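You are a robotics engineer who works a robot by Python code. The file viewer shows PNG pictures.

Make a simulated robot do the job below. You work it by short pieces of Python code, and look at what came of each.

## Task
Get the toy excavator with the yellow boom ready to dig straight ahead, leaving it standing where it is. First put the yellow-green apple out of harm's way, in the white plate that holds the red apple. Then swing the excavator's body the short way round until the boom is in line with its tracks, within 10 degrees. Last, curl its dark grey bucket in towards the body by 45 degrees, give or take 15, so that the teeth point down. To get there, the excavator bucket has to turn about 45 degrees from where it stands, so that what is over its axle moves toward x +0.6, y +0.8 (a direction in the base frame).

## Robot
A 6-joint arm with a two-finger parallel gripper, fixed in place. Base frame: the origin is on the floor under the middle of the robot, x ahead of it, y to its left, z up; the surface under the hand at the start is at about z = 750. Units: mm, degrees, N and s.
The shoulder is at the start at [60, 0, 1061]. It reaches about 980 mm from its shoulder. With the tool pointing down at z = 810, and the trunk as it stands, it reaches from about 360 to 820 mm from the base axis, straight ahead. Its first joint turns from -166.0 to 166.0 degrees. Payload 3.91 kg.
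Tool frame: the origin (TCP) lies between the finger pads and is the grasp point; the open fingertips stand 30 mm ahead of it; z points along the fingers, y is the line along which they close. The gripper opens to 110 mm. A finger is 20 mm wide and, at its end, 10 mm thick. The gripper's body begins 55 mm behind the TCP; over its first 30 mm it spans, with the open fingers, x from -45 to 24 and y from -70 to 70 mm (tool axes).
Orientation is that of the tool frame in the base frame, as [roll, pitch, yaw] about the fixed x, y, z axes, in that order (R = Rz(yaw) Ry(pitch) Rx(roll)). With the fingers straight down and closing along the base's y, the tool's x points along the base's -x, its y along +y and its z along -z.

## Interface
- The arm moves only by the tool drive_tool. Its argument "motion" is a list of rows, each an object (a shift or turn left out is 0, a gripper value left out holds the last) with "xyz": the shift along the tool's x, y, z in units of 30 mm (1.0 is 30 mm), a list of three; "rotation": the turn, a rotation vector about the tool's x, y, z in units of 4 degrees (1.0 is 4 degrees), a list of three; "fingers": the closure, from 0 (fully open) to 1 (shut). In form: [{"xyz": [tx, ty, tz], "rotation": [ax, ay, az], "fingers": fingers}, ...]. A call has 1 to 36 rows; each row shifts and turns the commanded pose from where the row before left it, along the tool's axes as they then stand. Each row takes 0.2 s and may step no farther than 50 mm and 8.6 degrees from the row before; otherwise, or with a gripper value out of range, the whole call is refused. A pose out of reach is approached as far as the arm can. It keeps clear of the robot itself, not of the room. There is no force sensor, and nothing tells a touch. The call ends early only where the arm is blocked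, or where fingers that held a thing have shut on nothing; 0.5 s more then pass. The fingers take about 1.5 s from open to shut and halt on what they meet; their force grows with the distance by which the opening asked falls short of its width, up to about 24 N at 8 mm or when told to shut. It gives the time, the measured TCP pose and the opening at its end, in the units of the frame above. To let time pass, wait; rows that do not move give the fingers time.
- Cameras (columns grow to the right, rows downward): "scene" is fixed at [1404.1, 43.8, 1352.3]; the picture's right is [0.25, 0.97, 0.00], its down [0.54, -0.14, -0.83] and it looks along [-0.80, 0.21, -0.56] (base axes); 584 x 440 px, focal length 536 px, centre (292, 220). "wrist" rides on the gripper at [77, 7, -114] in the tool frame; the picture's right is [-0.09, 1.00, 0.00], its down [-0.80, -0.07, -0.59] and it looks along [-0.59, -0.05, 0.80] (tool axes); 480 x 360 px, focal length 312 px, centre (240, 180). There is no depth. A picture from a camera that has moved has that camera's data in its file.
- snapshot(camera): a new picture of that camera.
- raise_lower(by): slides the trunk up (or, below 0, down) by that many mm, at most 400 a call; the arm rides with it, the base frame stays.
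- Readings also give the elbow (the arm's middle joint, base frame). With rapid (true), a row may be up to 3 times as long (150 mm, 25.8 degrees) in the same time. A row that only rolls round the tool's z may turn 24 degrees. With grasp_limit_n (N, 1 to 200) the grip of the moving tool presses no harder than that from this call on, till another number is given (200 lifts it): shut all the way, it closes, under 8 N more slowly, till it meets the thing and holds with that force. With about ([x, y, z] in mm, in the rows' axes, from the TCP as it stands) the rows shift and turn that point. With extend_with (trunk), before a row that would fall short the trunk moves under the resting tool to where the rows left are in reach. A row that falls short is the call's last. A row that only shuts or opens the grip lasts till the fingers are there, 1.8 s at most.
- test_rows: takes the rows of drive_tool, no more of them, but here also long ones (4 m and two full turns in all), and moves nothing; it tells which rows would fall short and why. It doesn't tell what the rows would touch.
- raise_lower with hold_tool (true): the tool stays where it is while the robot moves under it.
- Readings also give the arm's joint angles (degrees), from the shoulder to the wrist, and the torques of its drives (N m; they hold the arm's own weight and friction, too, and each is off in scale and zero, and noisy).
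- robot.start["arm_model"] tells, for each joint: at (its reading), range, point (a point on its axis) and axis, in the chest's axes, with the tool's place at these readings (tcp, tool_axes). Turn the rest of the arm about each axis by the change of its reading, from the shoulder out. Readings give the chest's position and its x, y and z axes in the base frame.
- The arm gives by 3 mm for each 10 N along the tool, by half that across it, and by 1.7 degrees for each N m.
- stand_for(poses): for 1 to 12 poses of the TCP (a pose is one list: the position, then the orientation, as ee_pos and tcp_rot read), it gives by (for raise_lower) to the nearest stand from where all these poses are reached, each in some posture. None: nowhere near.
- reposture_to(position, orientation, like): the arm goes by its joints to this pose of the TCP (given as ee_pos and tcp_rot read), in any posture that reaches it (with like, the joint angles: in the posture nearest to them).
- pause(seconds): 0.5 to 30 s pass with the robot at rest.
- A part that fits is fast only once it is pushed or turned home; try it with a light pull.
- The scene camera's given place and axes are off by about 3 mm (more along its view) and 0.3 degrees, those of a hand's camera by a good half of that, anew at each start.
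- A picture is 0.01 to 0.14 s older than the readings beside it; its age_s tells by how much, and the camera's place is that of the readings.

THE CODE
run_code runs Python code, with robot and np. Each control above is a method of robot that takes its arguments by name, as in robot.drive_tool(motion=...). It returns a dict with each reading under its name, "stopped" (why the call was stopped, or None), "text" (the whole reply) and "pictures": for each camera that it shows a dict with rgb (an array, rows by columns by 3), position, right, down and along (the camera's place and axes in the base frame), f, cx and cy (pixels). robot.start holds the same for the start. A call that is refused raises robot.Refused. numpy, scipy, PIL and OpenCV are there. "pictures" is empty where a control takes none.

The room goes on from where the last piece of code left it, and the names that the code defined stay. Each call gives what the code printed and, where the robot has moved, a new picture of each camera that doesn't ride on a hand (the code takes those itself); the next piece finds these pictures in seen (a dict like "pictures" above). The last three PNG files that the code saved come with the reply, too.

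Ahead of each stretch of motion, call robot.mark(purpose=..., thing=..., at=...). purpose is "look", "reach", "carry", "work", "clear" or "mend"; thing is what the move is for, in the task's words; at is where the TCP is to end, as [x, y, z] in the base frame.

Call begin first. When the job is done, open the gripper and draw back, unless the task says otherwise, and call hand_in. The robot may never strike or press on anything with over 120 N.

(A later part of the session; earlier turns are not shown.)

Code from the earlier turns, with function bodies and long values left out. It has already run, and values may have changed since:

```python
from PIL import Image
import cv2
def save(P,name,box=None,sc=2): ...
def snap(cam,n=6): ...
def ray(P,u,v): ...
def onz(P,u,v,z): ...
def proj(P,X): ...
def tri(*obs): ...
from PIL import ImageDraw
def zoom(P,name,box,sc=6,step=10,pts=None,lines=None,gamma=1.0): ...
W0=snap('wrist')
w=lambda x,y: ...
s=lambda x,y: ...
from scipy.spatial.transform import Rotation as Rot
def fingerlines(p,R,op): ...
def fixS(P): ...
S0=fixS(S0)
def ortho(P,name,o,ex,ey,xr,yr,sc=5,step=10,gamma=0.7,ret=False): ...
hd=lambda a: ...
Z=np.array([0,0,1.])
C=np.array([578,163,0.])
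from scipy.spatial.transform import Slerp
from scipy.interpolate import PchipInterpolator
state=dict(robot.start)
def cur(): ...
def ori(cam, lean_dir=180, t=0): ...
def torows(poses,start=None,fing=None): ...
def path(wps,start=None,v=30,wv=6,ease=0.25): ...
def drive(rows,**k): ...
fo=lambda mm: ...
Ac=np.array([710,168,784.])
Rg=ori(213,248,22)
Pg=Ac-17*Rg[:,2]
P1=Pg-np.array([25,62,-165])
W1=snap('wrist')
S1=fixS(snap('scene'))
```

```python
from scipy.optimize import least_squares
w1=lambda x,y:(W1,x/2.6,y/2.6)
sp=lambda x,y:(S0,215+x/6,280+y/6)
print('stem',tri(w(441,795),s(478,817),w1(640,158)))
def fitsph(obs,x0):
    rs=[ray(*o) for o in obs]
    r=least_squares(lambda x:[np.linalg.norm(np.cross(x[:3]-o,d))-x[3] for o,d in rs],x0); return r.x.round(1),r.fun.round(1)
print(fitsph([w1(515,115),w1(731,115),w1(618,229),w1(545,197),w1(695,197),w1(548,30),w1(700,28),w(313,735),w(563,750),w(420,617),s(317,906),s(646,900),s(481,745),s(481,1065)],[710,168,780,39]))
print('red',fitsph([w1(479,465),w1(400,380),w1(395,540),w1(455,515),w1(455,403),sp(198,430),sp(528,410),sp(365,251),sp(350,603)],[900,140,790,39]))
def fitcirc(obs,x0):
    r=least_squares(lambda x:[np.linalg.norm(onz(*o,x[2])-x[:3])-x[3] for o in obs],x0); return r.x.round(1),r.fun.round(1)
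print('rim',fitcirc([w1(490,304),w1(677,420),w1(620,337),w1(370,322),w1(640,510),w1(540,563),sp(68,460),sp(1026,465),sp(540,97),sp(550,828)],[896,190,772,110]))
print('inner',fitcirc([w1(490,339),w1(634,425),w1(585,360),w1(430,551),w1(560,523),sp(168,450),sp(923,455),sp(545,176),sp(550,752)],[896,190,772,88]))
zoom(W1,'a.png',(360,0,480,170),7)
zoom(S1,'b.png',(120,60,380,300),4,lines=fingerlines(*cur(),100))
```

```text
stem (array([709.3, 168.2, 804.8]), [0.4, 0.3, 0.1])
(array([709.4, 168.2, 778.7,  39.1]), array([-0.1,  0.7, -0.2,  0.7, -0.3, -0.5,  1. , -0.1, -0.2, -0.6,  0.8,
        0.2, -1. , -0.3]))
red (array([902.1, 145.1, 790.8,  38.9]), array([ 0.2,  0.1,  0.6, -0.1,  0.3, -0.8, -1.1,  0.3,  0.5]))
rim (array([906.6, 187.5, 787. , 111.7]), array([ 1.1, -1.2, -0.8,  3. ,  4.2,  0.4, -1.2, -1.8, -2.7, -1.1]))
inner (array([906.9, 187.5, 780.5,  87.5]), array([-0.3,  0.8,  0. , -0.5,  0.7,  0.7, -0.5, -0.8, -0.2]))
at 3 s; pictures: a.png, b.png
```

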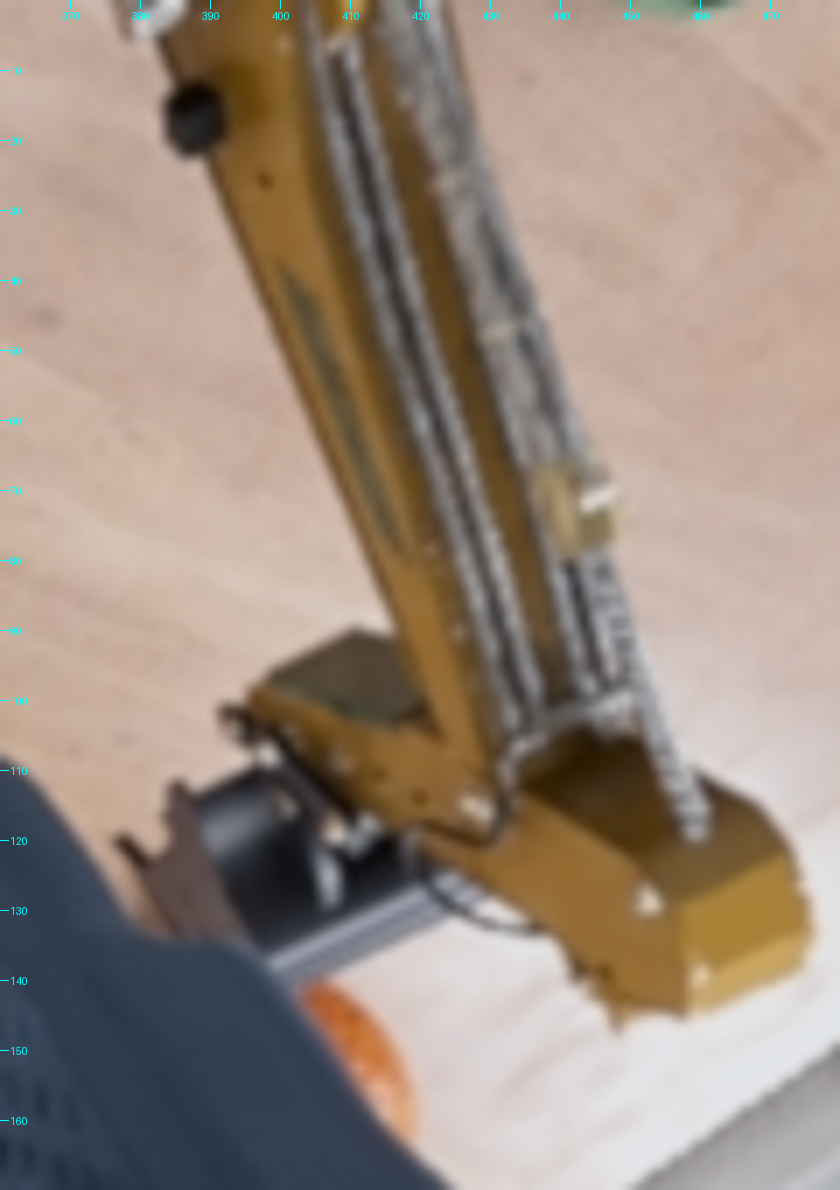

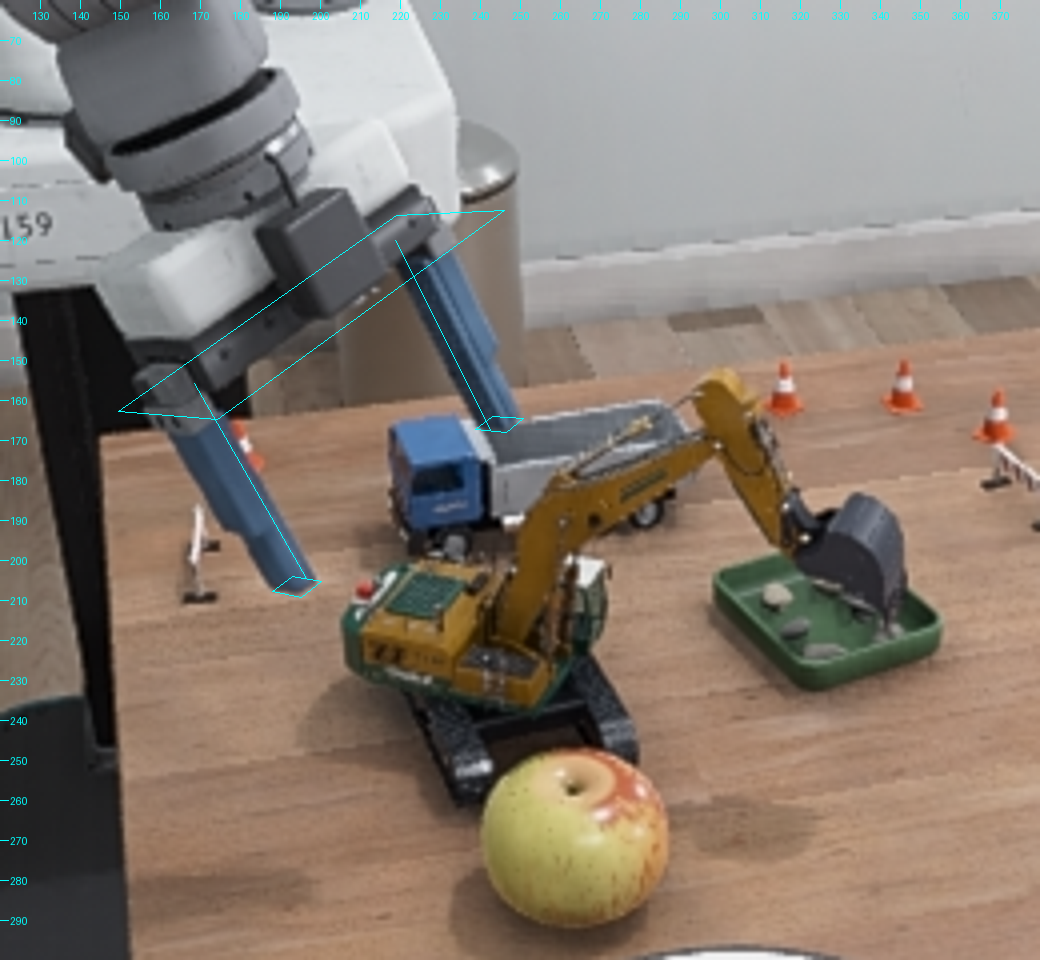

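```python
Ac=np.array([709.4,168.2,780.]); PC=np.array([906.8,187.5]); RC=np.array([902.1,145.1,790.8])
def fpts(p,R,op):
    L=[]
    for sg in (-1,1):
        for z in (30,20,10,0,-10,-25):
            th=10 if z>3 else 15
            for x in (-10,0,10):
                for y in (0,th): L.append([x,sg*(op/2+y),z])
    return p+np.array(L)@R.T
def plz(X):
    r=np.linalg.norm(X[:,:2]-PC,axis=1)
    return np.where(r<87.5,753+27.5*np.clip((r-48)/39.5,0,1)**1.6,780.5+(r-87.5)*.25)
res=[]
for ang in (105,110,115,120,125):
  for cam in range(145,181,5):
    for ld in (190,196,202):
      for t in range(20,34):
        A=np.r_[PC+46*hd(ang)[:2],787]; R=ori(cam,ld,t); P=A-19*R[:,2]
        reach=np.linalg.norm(P-205*R[:,2]-[61,0,1060])
        if reach>762: continue
        X=fpts(P,R,87)
        c1=(X[:,2]-plz(X)).min(); c2=np.linalg.norm(X-RC,axis=1).min()-39
        res.append((round(min(c1,c2),1),ang,cam,ld,t,round(c1,1),round(c2,1),round(reach),round(np.linalg.norm(A-RC)-78,1))); break
for r in sorted(res)[::-1][:12]: print(r)
for t in (22,23,24,25,26):
    Rp=ori(161,196,t); Pp=np.r_[PC+46*hd(120)[:2],787]-19*Rp[:,2]
    print(t,np.linalg.norm(Pp-205*Rp[:,2]-[61,0,1060]).round(),robot.test_rows(motion=torows([(Pg,Rg),(Pp+[0,0,55],Rp),(Pp,Rp)]))['text'])
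```

```text
(np.float64(6.3), 125, 155, 196, 24, np.float64(6.3), np.float64(6.9), 762, np.float64(5.1))
(np.float64(5.5), 120, 150, 190, 26, np.float64(5.5), np.float64(9.7), 759, np.float64(6.3))
(np.float64(5.4), 120, 155, 196, 26, np.float64(5.4), np.float64(5.7), 759, np.float64(6.3))
(np.float64(5.1), 125, 155, 190, 25, np.float64(5.1), np.float64(6.2), 759, np.float64(5.1))
(np.float64(5.1), 125, 150, 190, 25, np.float64(5.1), np.float64(10.7), 759, np.float64(5.1))
(np.float64(5.1), 115, 150, 190, 27, np.float64(5.1), np.float64(8.6), 760, np.float64(7.5))
(np.float64(5.0), 120, 155, 190, 26, np.float64(5.0), np.float64(5.3), 759, np.float64(6.3))
(np.float64(4.5), 115, 155, 196, 27, np.float64(4.8), np.float64(4.5), 759, np.float64(7.5))
(np.float64(4.5), 110, 150, 190, 28, np.float64(4.5), np.float64(7.3), 761, np.float64(8.4))
(np.float64(4.4), 125, 155, 202, 25, np.float64(4.4), np.float64(7.0), 759, np.float64(5.1))
(np.float64(4.4), 115, 155, 190, 27, np.float64(5.1), np.float64(4.4), 760, np.float64(7.5))
(np.float64(4.2), 125, 150, 196, 24, np.float64(4.2), np.float64(11.4), 762, np.float64(5.1))
22 772.0 every row is in reach
23 769.0 every row is in reach
24 766.0 every row is in reach
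25 762.0 every row is in reach
26 759.0 every row is in reach
at 3 s; pictures: scene
```

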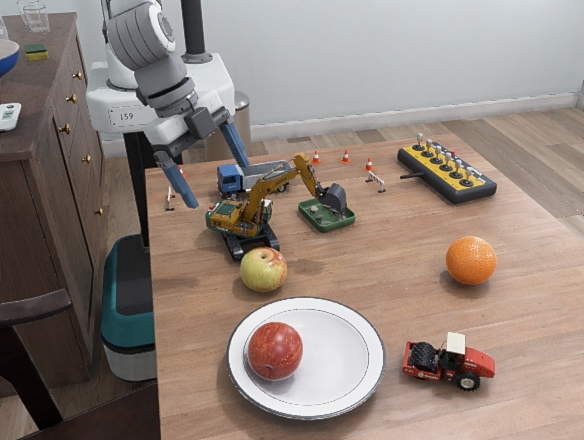

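```python
Pg=Ac-18.5*Rg[:,2]
robot.mark(purpose='reach',thing='yellow-green apple',at=Pg.round().tolist())
rows=torows(path([(Pg-60*Rg[:,2],Rg),(Pg,Rg)],v=24,ease=.3),fing=fo(96))
rows+=[{},{'fingers':1.0}]
drive(rows,grasp_limit_n=16)
W2=snap('wrist',3);S2=fixS(snap('scene',3))
zoom(W2,'a.png',(0,0,480,250),2.4,step=20,pts=[Ac]);zoom(S2,'b.png',(170,130,380,320),5)
```

```text
clock: 7.0
ee_pos: [705.3, 160.0, 795.8]
tcp_rot: [167.1, 17.7, -149.1]
opening: 76.1
joint angles: [-8.4, 57.1, 0.0, 83.2, 35.5, 33.5, -53.3]
joint torques: [-1.39, -26.85, 0.81, -7.08, 0.44, -0.26, 0.2]
elbow: [412.6, 52.9, 1247.3]
joints allow a turn about the tool's z of: [220.0, -120.0]
trunk travel left (down, up): [-486.0, 124.0]
chest position: [1.2, 0.5, 1060.4]
chest axes: [[1.0, 0.0, -0.0002], [0.0, 1.0, 0.0], [0.0002, 0.0, 1.0]]
stopped None
at 7 s; pictures: scene, a.png, b.png
```

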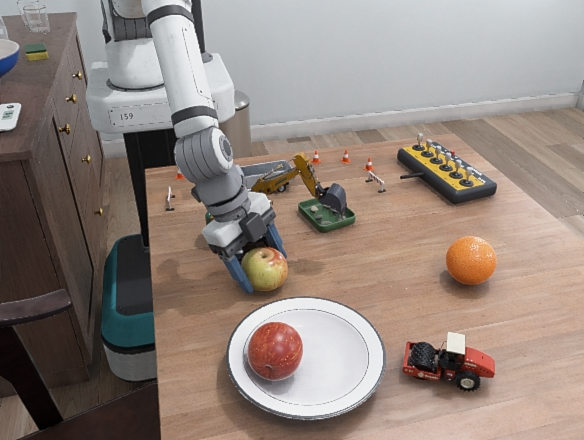

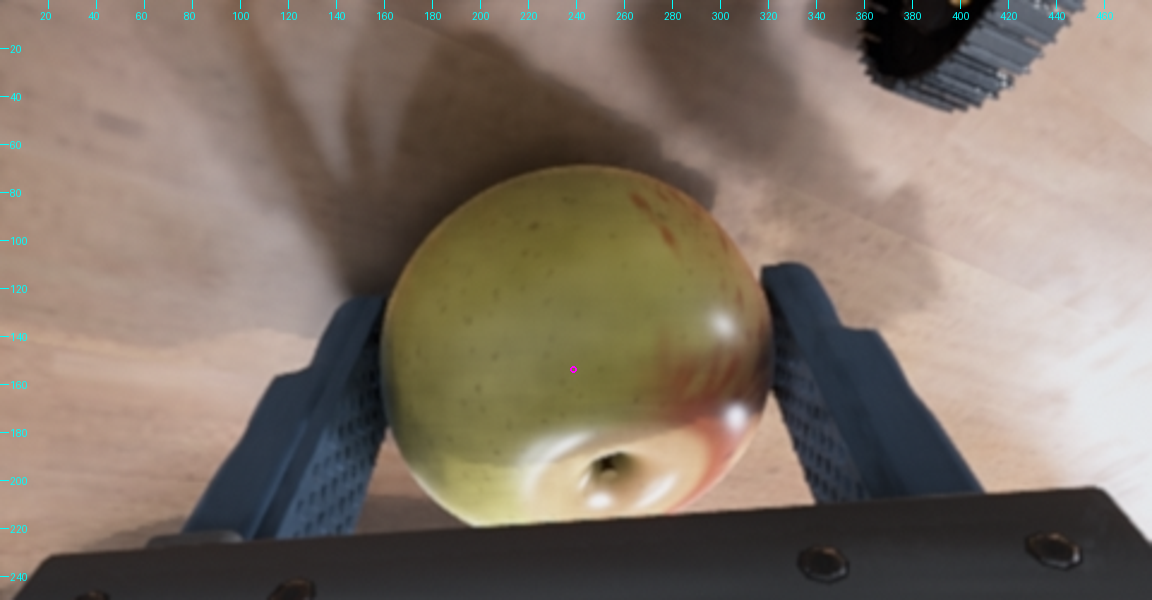

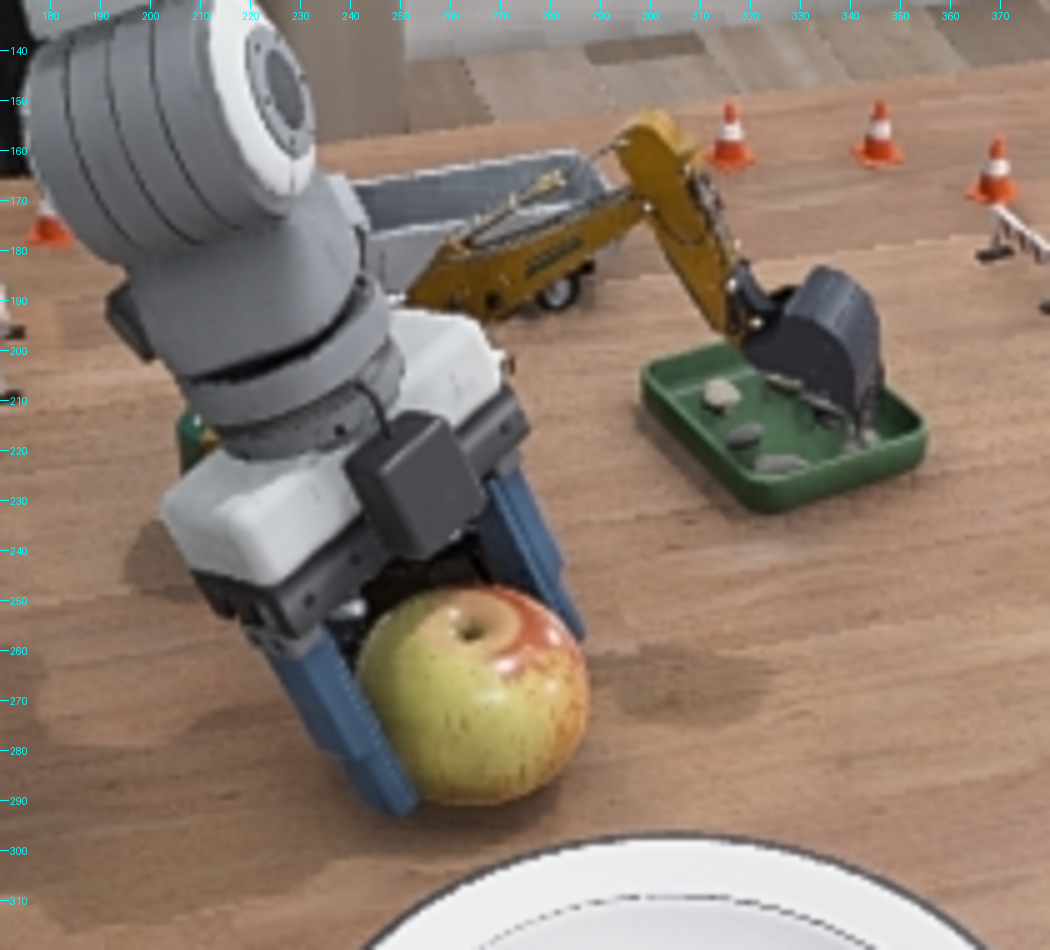

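```python
p,R=cur(); a_t=R.T@(Ac-p); print(a_t)
Rp=ori(156,195,24.5); Ap=np.r_[PC+46*hd(124)[:2],787.5]
tp=lambda A,R:(np.array(A,float)-R@a_t,R)
wp=[tp([718,168,828],Rg),tp([770,185,850],ori(195,231,23)),tp([845,214,848],ori(166,205,24)),tp(Ap+[-2,1,35],Rp),tp(Ap+[0,0,12],Rp)]
ps=path(wp,v=22,wv=5,ease=.22)+[tp(Ap+[0,0,h],Rp) for h in (8,4.5,2,0)]
rows=torows(ps); print(len(rows),robot.test_rows(motion=rows)['text'])
robot.mark(purpose='carry',thing='yellow-green apple',at=ps[-1][0].round().tolist())
drive(rows)
print(ps[-1][0])
W3=snap('wrist',3);S3=fixS(snap('scene',3))
zoom(W3,'a.png',(0,0,480,250),2.4,step=20,pts=[Ap]);zoom(S3,'b.png',(210,220,410,425),5)
```

```text
[-2.55949767  0.92118191 18.06351006]
23 every row is in reach
clock: 12.0
ee_pos: [873.1, 227.0, 805.6]
tcp_rot: [163.6, 19.0, 153.3]
opening: 75.6
joint angles: [-15.6, 79.7, 0.0, 32.2, -0.3, 43.3, 39.8]
joint torques: [-4.5, -30.31, 0.85, -7.67, 0.82, -0.13, 0.08]
elbow: [445.3, 106.2, 1095.0]
joints allow a turn about the tool's z of: [130.0, -210.0]
trunk travel left (down, up): [-486.0, 124.0]
chest position: [1.3, 0.3, 1060.4]
chest axes: [[1.0, 0.0, -0.0002], [0.0, 1.0, 0.0002], [0.0002, -0.0002, 1.0]]
stopped None
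[871.35207065 223.9563257  802.87182151]
at 12 s; pictures: scene, a.png, b.png
```

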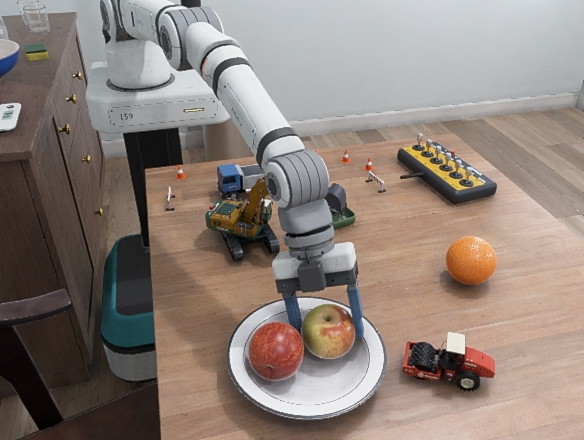

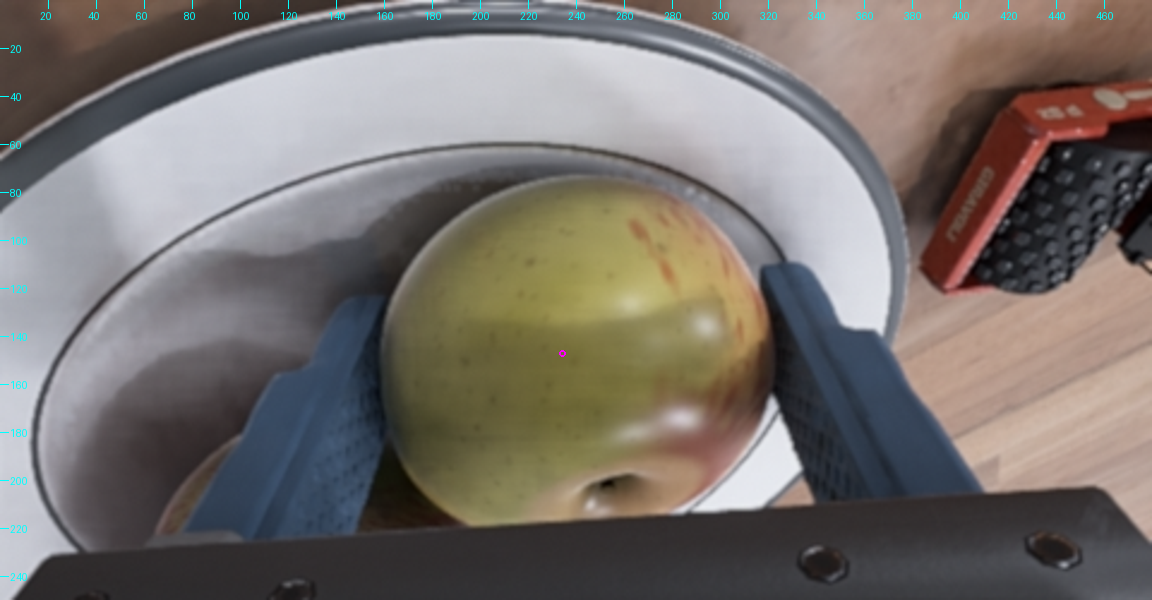

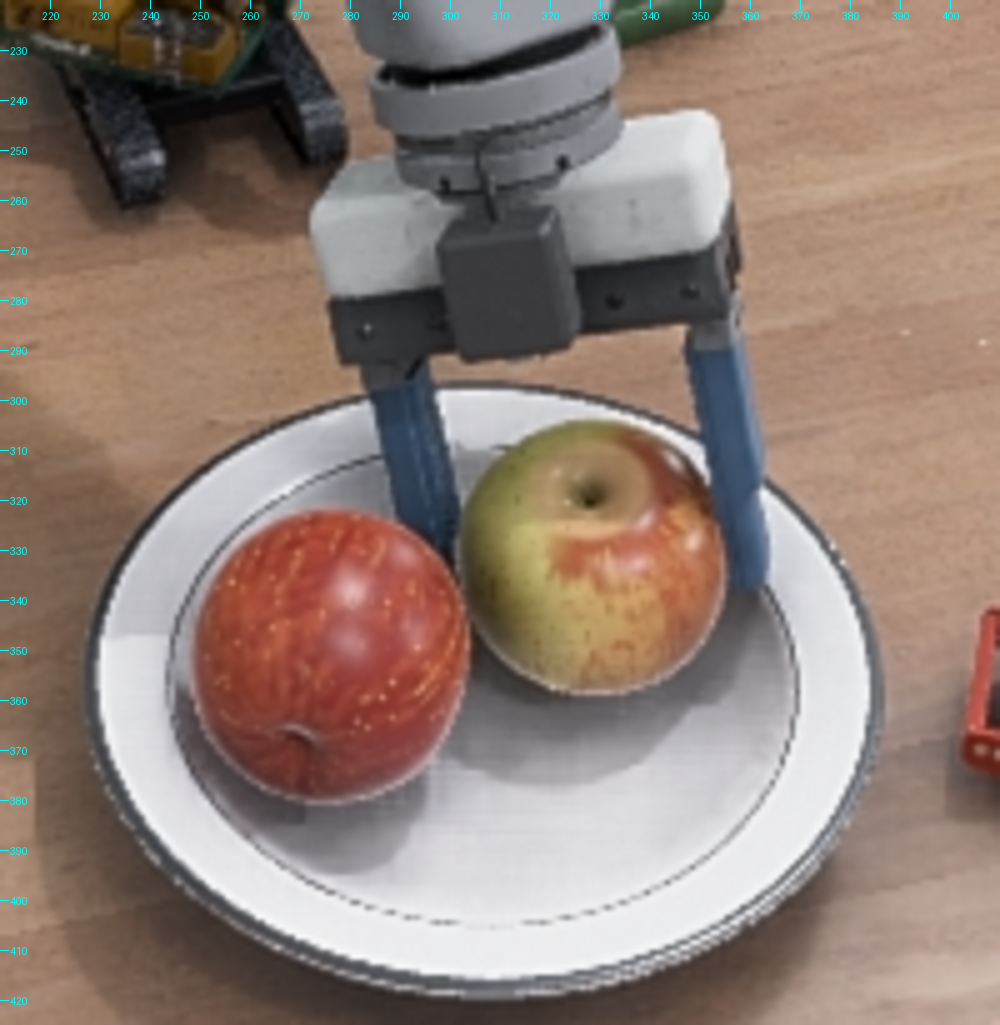

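```python
print('stem now',tri((W3,607/2.4,484/2.4),(S3,210+590/5,220+494/5)))
print('stem at grasp',tri((W2,607/2.4,465/2.4),(S2,170+470/5,130+630/5)))
def T(p,R):
    M=np.eye(4);M[:3,:3]=R if np.ndim(R)==2 else Rot.from_euler('xyz',R,degrees=True).as_matrix();M[:3,3]=p;return M
ms=[T([475.6,176.5,1039.8],[-179.9,0,180]),T([684.7,99.4,966.0],[166.8,18.0,-149.2]),T([705.3,160,795.8],[167.1,17.7,-149.1]),T(*cur())]
ts=[T(P1,Rg),T(Pg,Rg),T(*ps[-1])]
c=ms[0]
eu=lambda M:Rot.from_matrix(M[:3,:3]).as_euler('xyz',degrees=True).round(1)
for i in range(3):
    c=c@np.linalg.inv(ms[i])@ts[i]; print('chain',c[:3,3].round(1),eu(c),'target',ts[i][:3,3].round(1),eu(ts[i]),'meas',ms[i+1][:3,3],eu(ms[i+1]))
w1z=lambda x,y:(W1,360+x/7,y/7)
C=np.array([580.5,162.5,0])
def loc(X,a=57): d=np.array(X)-C; return np.array([d@hd(a),d@hd(a+90),d[2]]).round(1)
for n,o in dict(pin=(w1z(474,805),s(729,220)),cyl=(w1z(648,901),s(697,130)),lamp=(w1z(194,118),s(516,349)),top=(w1z(700,973),s(722,113)),tooth=(w1z(120,838),s(1027,540))).items():
    X,e=tri(*o); print(n,X,e,loc(X))
```

```text
stem now (array([886.5, 223.8, 817.1]), [0.6, 0.6])
stem at grasp (array([708.6, 168.8, 805.1]), [0.6, 0.6])
chain [682.6 100.1 964.8] [ 167.    17.9 -149.1] target [682.6 100.1 964.8] [ 167.    17.9 -149.1] meas [684.7  99.4 966. ] [ 166.8   18.  -149.2]
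chain [704.5 161.9 795.7] [ 167.1   17.7 -148.9] target [706.8 161.8 797.2] [ 167.    17.9 -149.1] meas [705.3 160.  795.8] [ 167.1   17.7 -149.1]
chain [870.4 226.4 802.9] [164.   18.8 153.5] target [871.4 224.  802.9] [164.   18.8 153.3] meas [873.1 227.  805.6] [163.6  19.  153.3]
pin [645.8 246.1 921.7] [0.5, 0.5] [105.7  -9.2 921.7]
cyl [639.5 240.1 943.7] [0.9, 0.9] [ 97.2  -7.2 943.7]
lamp [616.4 199.5 876.1] [0.5, 0.5] [ 50.6 -10.  876.1]
top [641.6 245.8 949. ] [1.4, 1.4] [103.1  -5.9 949. ]
tooth [695.3 307.5 851.7] [0.3, 0.3] [184.1 -17.3 851.7]
at 12 s; pictures: none, as the robot has not moved
```

```python
Sav=dict(S0);Sav['rgb']=(S0['rgb']+S1['rgb'])/2
ortho(Sav,'a.png',C-8*hd(147),hd(57),Z,(80,200),(835,965),sc=8,gamma=.55)
ortho(Sav,'b.png',C-17.5*hd(147),hd(57),Z,(120,200),(835,915),sc=12,gamma=.55)
ortho(W1,'c.png',C-8*hd(147),hd(57),Z,(80,200),(835,965),sc=8,gamma=.55)
for n,o in dict(hinge=(w1z(232,712),s(868,402)),link=(w1z(325,885),s(883,381)),l2=(w1z(268,755),s(852,372)),corner=(w1z(250,690),s(835,395)),mount=(w1z(618,1028),s(803,140))).items():
    X,e=tri(*o); print(n,X,e,loc(X))
X,e=tri(w(1048,763),s(1058,470));print(X,e,loc(X))
```

```text
hinge [663.9 275.2 875. ] [1.7, 1.7] [139.9  -8.6 875. ]
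link [672.3 279.4 892.1] [5.0, 5.0] [148.  -13.3 892.1]
l2 [663.4 271.6 884.6] [0.8, 0.8] [136.6 -10.1 884.6]
corner [659.9 268.9 877.2] [0.1, 0.1] [132.5  -8.6 877.2]
mount [652.2 261.9 943.1] [0.5, 0.5] [122.4  -6.  943.1]
[669.3 324.2 852.7] [0.2, 0.2] [184.   13.6 852.7]
at 12 s; pictures: a.png, b.png, c.png
```

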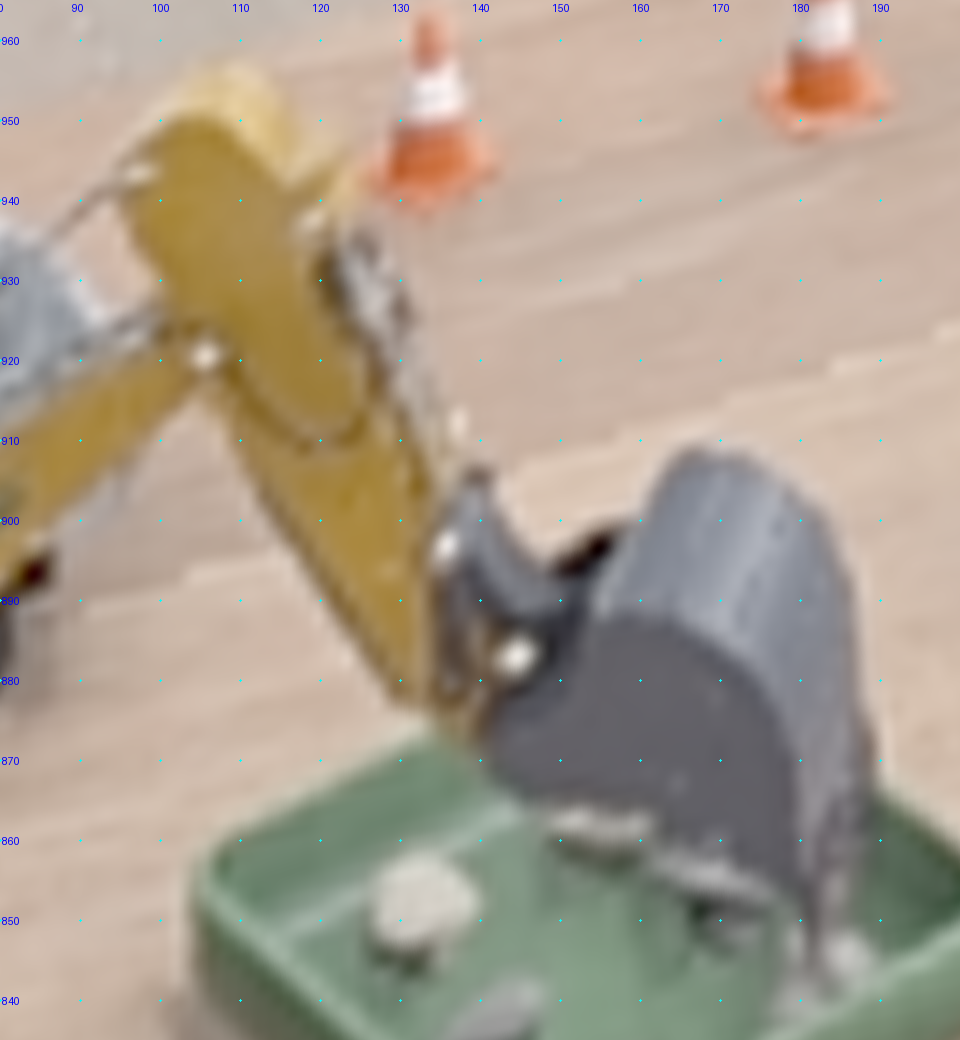

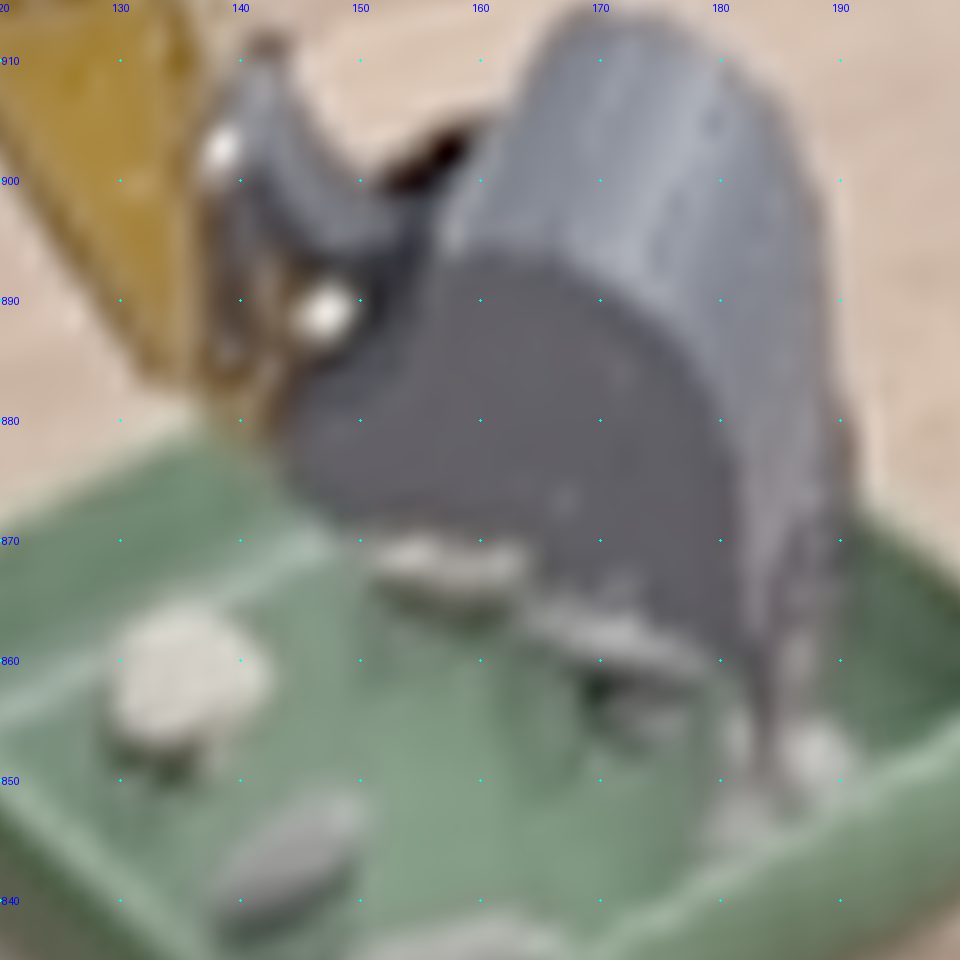

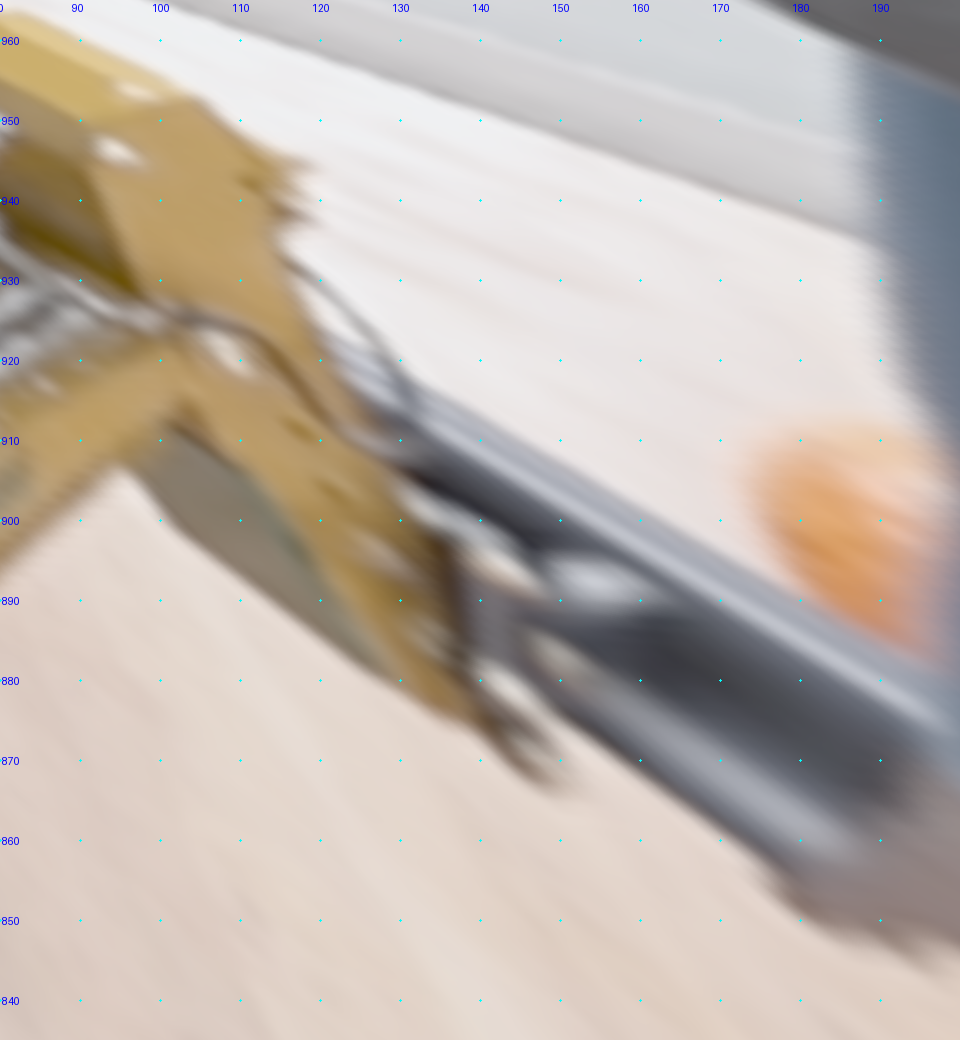

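```python
for n,o in dict(hinge=(w1z(285,800),s(883,381)),cylend=(w1z(332,828),s(852,326))).items():
    X,e=tri(*o); print(n,X,e,loc(X))
def bpose(a,r,z,lean,lat=0):
    R=ori(a+180,a+180,lean); return (C+r*hd(a)+lat*hd(a+90)+z*Z-30*R[:,2],R)
p,R=cur()
pre=bpose(56.5,176,915,23)
ps=path([(p-32*R[:,2],R),(p-65*R[:,2]+[0,0,20],R),([770,262,950],ori(198,217,23)),(pre[0]+[14,0,10],ori(232,235,23)),pre],v=30,wv=6.5,ease=.22)
f=[fo(88)]*7+list(np.linspace(fo(88),fo(58),5))+[fo(58)]*30
rows=[{'fingers':fo(88)},{}]+torows(ps,fing=f)
print(len(rows),robot.test_rows(motion=rows)['text'])
robot.mark(purpose='clear',thing='yellow-green apple',at=ps[0][0].round().tolist())
drive(rows[:2])
robot.mark(purpose='reach',thing='excavator bucket',at=bpose(56.5,174,882,23)[0].round().tolist())
drive(rows[2:]); print(pre[0],eu(pre[1]))
W4=snap('wrist');S4=fixS(snap('scene'))
zoom(W4,'a.png',(0,0,480,250),2.6,step=20,gamma=.8);zoom(S4,'b.png',(200,80,400,280),5,lines=fingerlines(*cur(),58),gamma=.8)
```

```text
hinge [667.5 278.8 884.7] [0.5, 0.5] [144.9  -9.6 884.7]
cylend [663.2 271.6 897.7] [0.4, 0.4] [136.5  -9.9 897.7]
22 every row is in reach
clock: 12.9
ee_pos: [871.9, 228.3, 802.7]
tcp_rot: [163.7, 18.8, 153.3]
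opening: 87.3
joint angles: [-15.8, 79.6, 0.0, 32.8, -0.4, 42.8, 40.0]
joint torques: [-1.58, -33.13, 0.55, -9.74, 0.39, -0.69, 0.23]
elbow: [442.7, 108.3, 1096.1]
joints allow a turn about the tool's z of: [130.0, -210.0]
trunk travel left (down, up): [-486.0, 124.0]
chest position: [1.3, 0.6, 1060.4]
chest axes: [[1.0, 0.0, -0.0003], [0.0, 1.0, -0.0001], [0.0003, 0.0001, 1.0]]
stopped None
clock: 17.5
ee_pos: [670.6, 299.6, 941.7]
tcp_rot: [179.9, 22.7, -123.3]
opening: 57.7
joint angles: [-22.5, 42.6, 0.0, 85.7, 22.4, 34.7, -50.8]
joint torques: [-1.82, -26.13, 0.31, -8.47, 0.49, -0.49, 0.16]
elbow: [333.3, 114.7, 1330.5]
joints allow a turn about the tool's z of: [220.0, -120.0]
trunk travel left (down, up): [-486.0, 124.0]
chest position: [1.1, 0.5, 1060.4]
chest axes: [[1.0, 0.0, -0.0001], [0.0, 1.0, 0.0], [0.0001, 0.0, 1.0]]
stopped None
[671.17114058 299.48915024 942.6151456 ] [-180.    23.  -123.5]
at 18 s; pictures: scene, a.png, b.png
```

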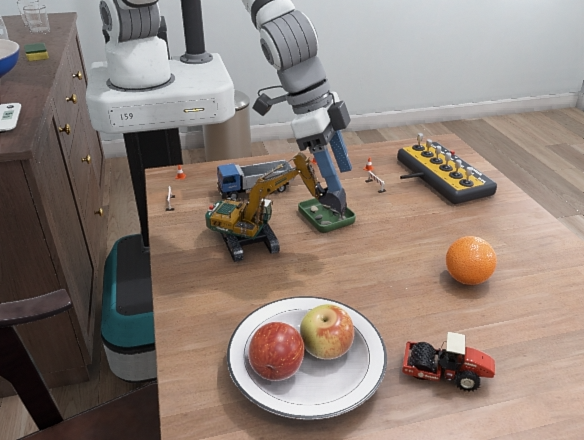

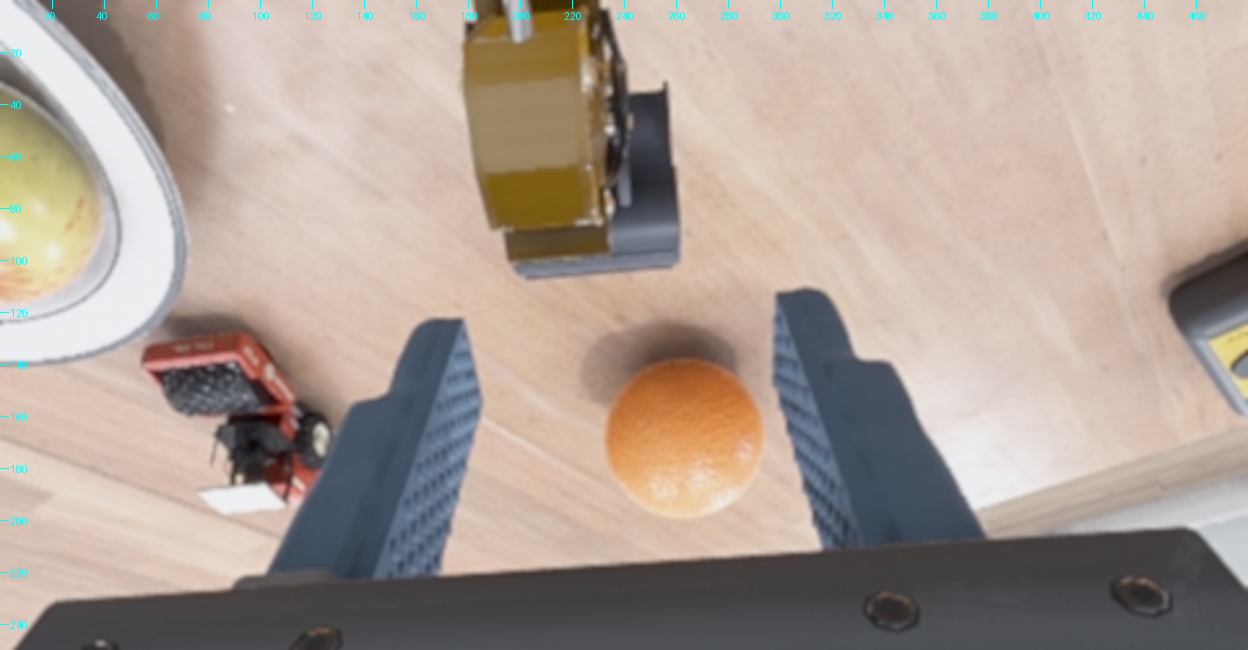

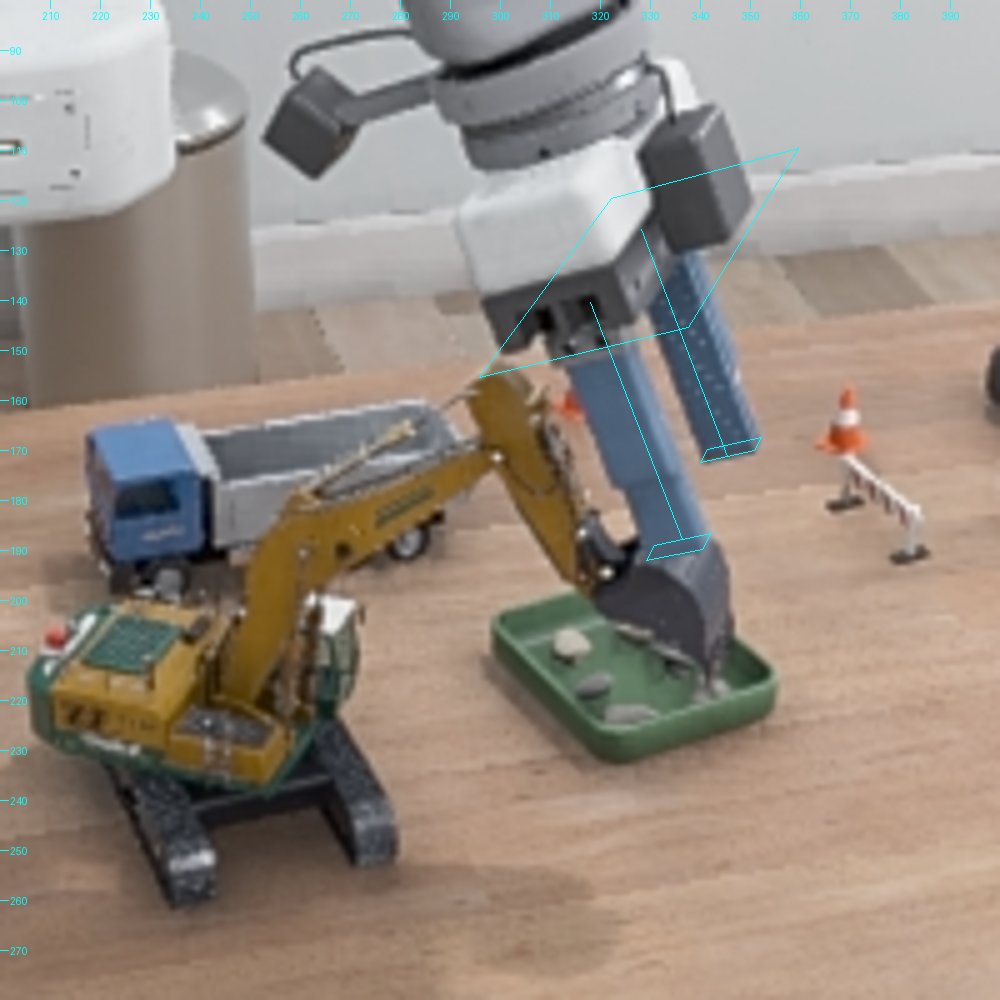

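```python
w4=lambda x,y:(W4,x/2.6,y/2.6)
A0=56.5
print('bucket',loc(onz(*w4(525,278),892),A0),loc(onz(*w4(679,266),892),A0), loc(onz(*w4(681,240),894),A0))
print('mount',loc(onz(*w4(508,262),943),A0),loc(onz(*w4(610,255),943),A0))
print('head',loc(onz(*w4(466,97),950),A0),loc(onz(*w4(585,86),950),A0),loc(onz(*w4(478,174),949),A0),loc(onz(*w4(593,165),949),A0),loc(onz(*w4(491,229),945),A0),loc(onz(*w4(597,222),945),A0))
H=np.array([145,884.7])
obst=np.array([[103,950.5],[108,948.5],[113,944],[122.5,943.5],[127,930],[133,910],[138,901]])
def clear(r,z,lean):
    t=np.radians(lean); ex=np.array([-np.cos(t),-np.sin(t)]); ez=np.array([np.sin(t),-np.cos(t)])
    d=obst-[r,z]; x=d@ex; zz=d@ez+30
    return np.hypot(np.maximum(x-24,0),np.maximum(zz+55,0)).min().round(1)
def curlpose(a,r,z,lean,th,thh=None):
    t=np.radians(-th); M=np.array([[np.cos(t),-np.sin(t)],[np.sin(t),np.cos(t)]]); q=H+M@(np.array([r,z])-H)
    return bpose(a,*q,lean-(th if thh is None else thh))
for r,z,l in [(174,882,23),(174,881,24),(175,881,25),(175,880,25),(176,880,26),(176,881,27)]:
    out=[]
    for th in (38,40,42,45):
        e=curlpose(6.5,r,z,l,th)
        ps=[bpose(a,r,z,l) for a in (56.5,40,23,6.5)]+[curlpose(6.5,r,z,l,x) for x in (th/2,th)]
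        out.append((th,round(np.linalg.norm(e[0]-205*e[1][:,2]-[61,0,1060])),robot.test_rows(motion=torows(ps))['text'][:90]))
    print(r,z,l,clear(r,z,l),out)
```

```text
bucket [174.8 -18.1 892. ] [175.1  14.9 892. ] [165.8  15.3 894. ]
mount [120.1  -8.8 943. ] [120.4   3.8 943. ]
head [ 92.8  -6.9 950. ] [ 92.8   4.  950. ] [102.  -8. 949.] [102.1   3.7 949. ] [112.8  -9.2 945. ] [113.1   3.  945. ]
174 882 23 8.3 [(38, 769, 'every row is in reach'), (40, 776, 'every row is in reach'), (42, 783, 'every row is in reach'), (45, 793, 'would fall short: row 6 (row 6: the arm is stretched; short by 3.0 mm and 5.0 degrees; no ')]
174 881 24 6.6 [(38, 765, 'every row is in reach'), (40, 772, 'every row is in reach'), (42, 778, 'every row is in reach'), (45, 789, 'would fall short: row 6 (row 6: the arm is stretched; short by 3.0 mm and 4.0 degrees; no ')]
175 881 25 5.8 [(38, 761, 'every row is in reach'), (40, 768, 'every row is in reach'), (42, 775, 'every row is in reach'), (45, 786, 'would fall short: row 6 (row 6: the arm is stretched; short by 2.0 mm and 3.0 degrees; no ')]
175 880 25 5.2 [(38, 761, 'every row is in reach'), (40, 768, 'every row is in reach'), (42, 775, 'every row is in reach'), (45, 785, 'every row is in reach')]
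176 880 26 4.5 [(38, 758, 'every row is in reach'), (40, 765, 'every row is in reach'), (42, 772, 'every row is in reach'), (45, 782, 'every row is in reach')]
176 881 27 3.5 [(38, 754, 'every row is in reach'), (40, 761, 'every row is in reach'), (42, 768, 'every row is in reach'), (45, 779, 'every row is in reach')]
at 18 s; pictures: scene
```

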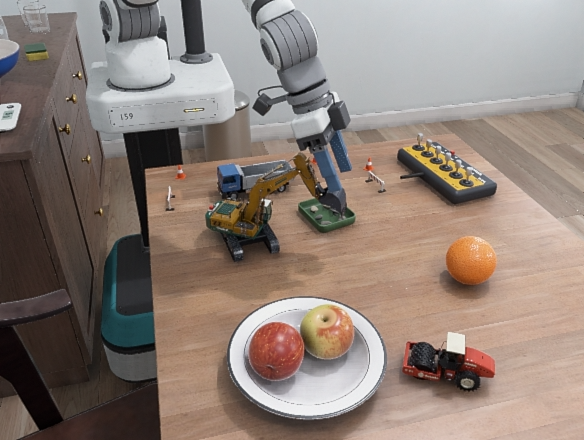

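```python
p,R=cur()
def ontool(P,u,v,z,p,R):
    o,d=ray(P,u,v); o=R.T@(o-p); d=R.T@d; return o+d*(z-o[2])/d[2]
fl=ontool(*w4(463,319),30,p,R);fr=ontool(*w4(777,294),30,p,R); print(fl,fr)
lat=-1.6-(fl[1]+fr[1])/2; print(lat)
g=bpose(56.5,175,881,25,lat)
ps=path([bpose(56.5,177,897,24.5,lat),g],v=9,ease=.3)
drive(torows(ps,fing=list(np.linspace(fo(54),fo(44),len(ps))))+[{},{'fingers':1.0}],grasp_limit_n=5); print(g[0],eu(g[1]))
W5=snap('wrist');S5=fixS(snap('scene'))
zoom(W5,'a.png',(100,0,380,250),4,step=20,gamma=.8);zoom(S5,'b.png',(200,80,400,280),5,gamma=.8)
```

```text
[ 10.3516399  -28.84653991  30.        ] [10.16791641 31.84443013 30.        ]
-3.098945108491368
clock: 21.0
ee_pos: [669.7, 297.8, 907.2]
tcp_rot: [179.7, 25.0, -123.7]
opening: 33.1
joint angles: [-21.8, 45.0, 0.0, 87.9, 29.5, 29.5, -58.2]
joint torques: [-1.76, -27.3, 0.3, -9.45, 0.72, -0.73, 0.18]
elbow: [348.4, 111.4, 1317.6]
joints allow a turn about the tool's z of: [230.0, -110.0]
trunk travel left (down, up): [-486.0, 124.0]
chest position: [1.3, 0.6, 1060.4]
chest axes: [[1.0, 0.0, -0.0003], [0.0, 1.0, -0.0001], [0.0003, 0.0001, 1.0]]
stopped None
[672.67537934 296.14713514 908.18923361] [-180.    25.  -123.5]
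at 21 s; pictures: scene, a.png, b.png
```

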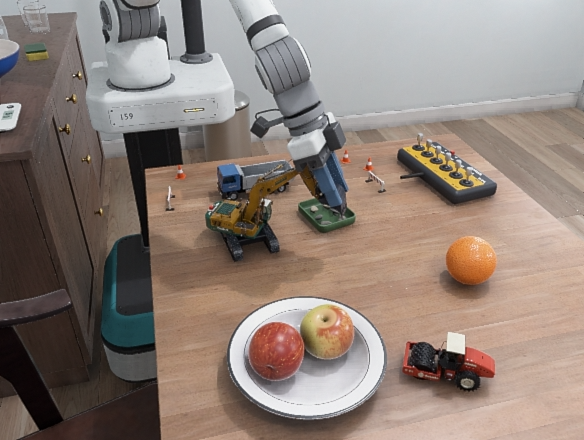

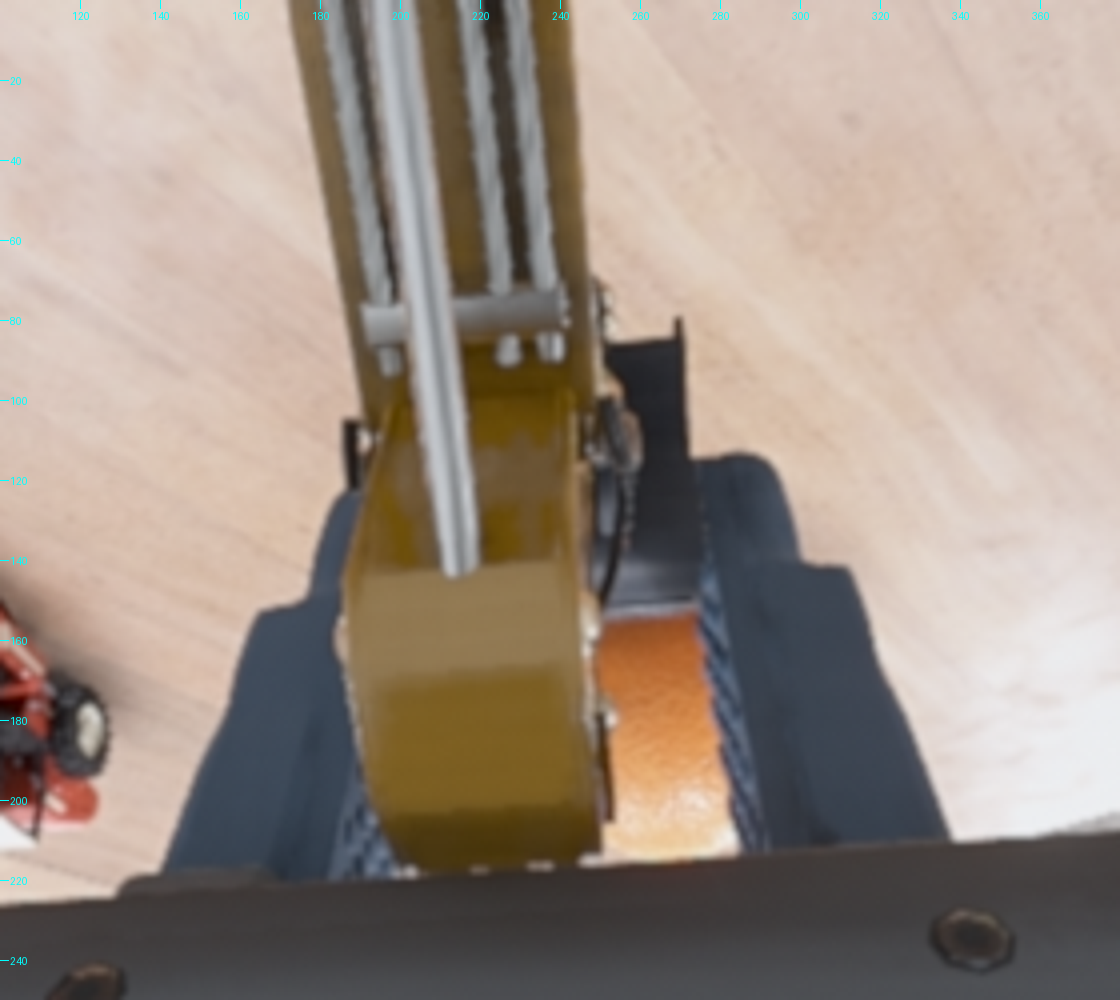

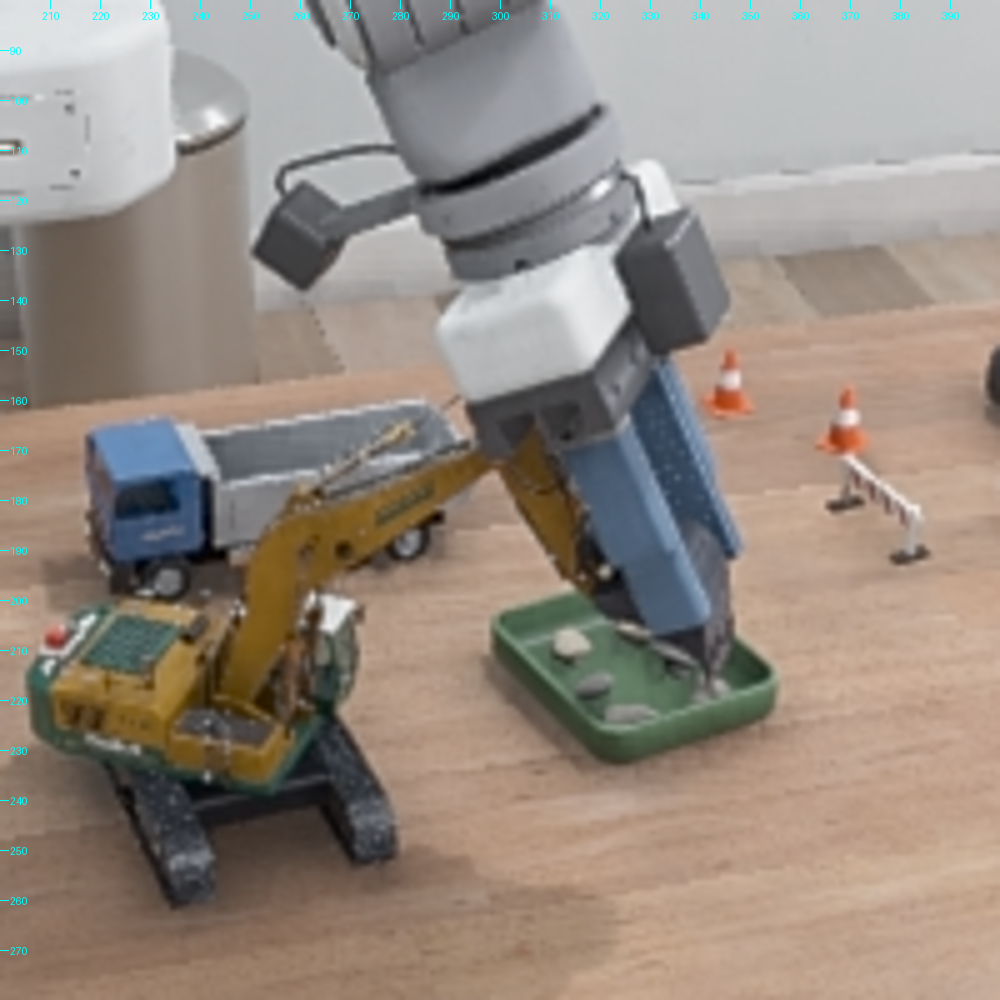

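```python
Cx=np.array([581.5,161.7,0])
def prof(total,n,ease=.25):
    u=(np.arange(n)+.5)/n; vel=np.minimum(1,np.minimum(u,1-u)/ease+0.05); return np.cumsum(vel)/vel.sum()*total
def turn(pose,c,ax,deg):
    M=Rot.from_rotvec(np.radians(deg)*np.asarray(ax)).as_matrix(); return (c+M@(pose[0]-c),M@pose[1])
G0=((cur()[0]+g[0])/2,g[1])
robot.mark(purpose='work',thing="excavator's body",at=turn(G0,Cx,Z,-50)[0].round().tolist())
ps=[turn(G0,Cx,Z,-a) for a in prof(18,8)]
drive(torows(ps,start=G0)); G1=ps[-1]; print(G1[0],eu(G1[1]))
W6=snap('wrist');S6=fixS(snap('scene'))
zoom(W6,'a.png',(100,0,380,250),4,step=20,gamma=.8);zoom(S6,'b.png',(200,80,400,280),5,gamma=.8)
```

```text
clock: 22.9
ee_pos: [709.0, 262.4, 908.7]
tcp_rot: [179.8, 25.1, -141.9]
opening: 33.1
joint angles: [-19.6, 46.1, 0.0, 85.4, 19.0, 25.9, -34.2]
joint torques: [-2.03, -28.41, 0.31, -8.63, 0.51, -0.95, 0.24]
elbow: [357.7, 103.7, 1312.8]
joints allow a turn about the tool's z of: [200.0, -140.0]
trunk travel left (down, up): [-486.0, 124.0]
chest position: [1.3, 0.6, 1060.4]
chest axes: [[1.0, 0.0, -0.0003], [0.0, 1.0, 0.0], [0.0003, 0.0, 1.0]]
stopped None
[708.59989296 262.63778763 907.69461681] [-180.    25.  -141.5]
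at 23 s; pictures: scene, a.png, b.png
```

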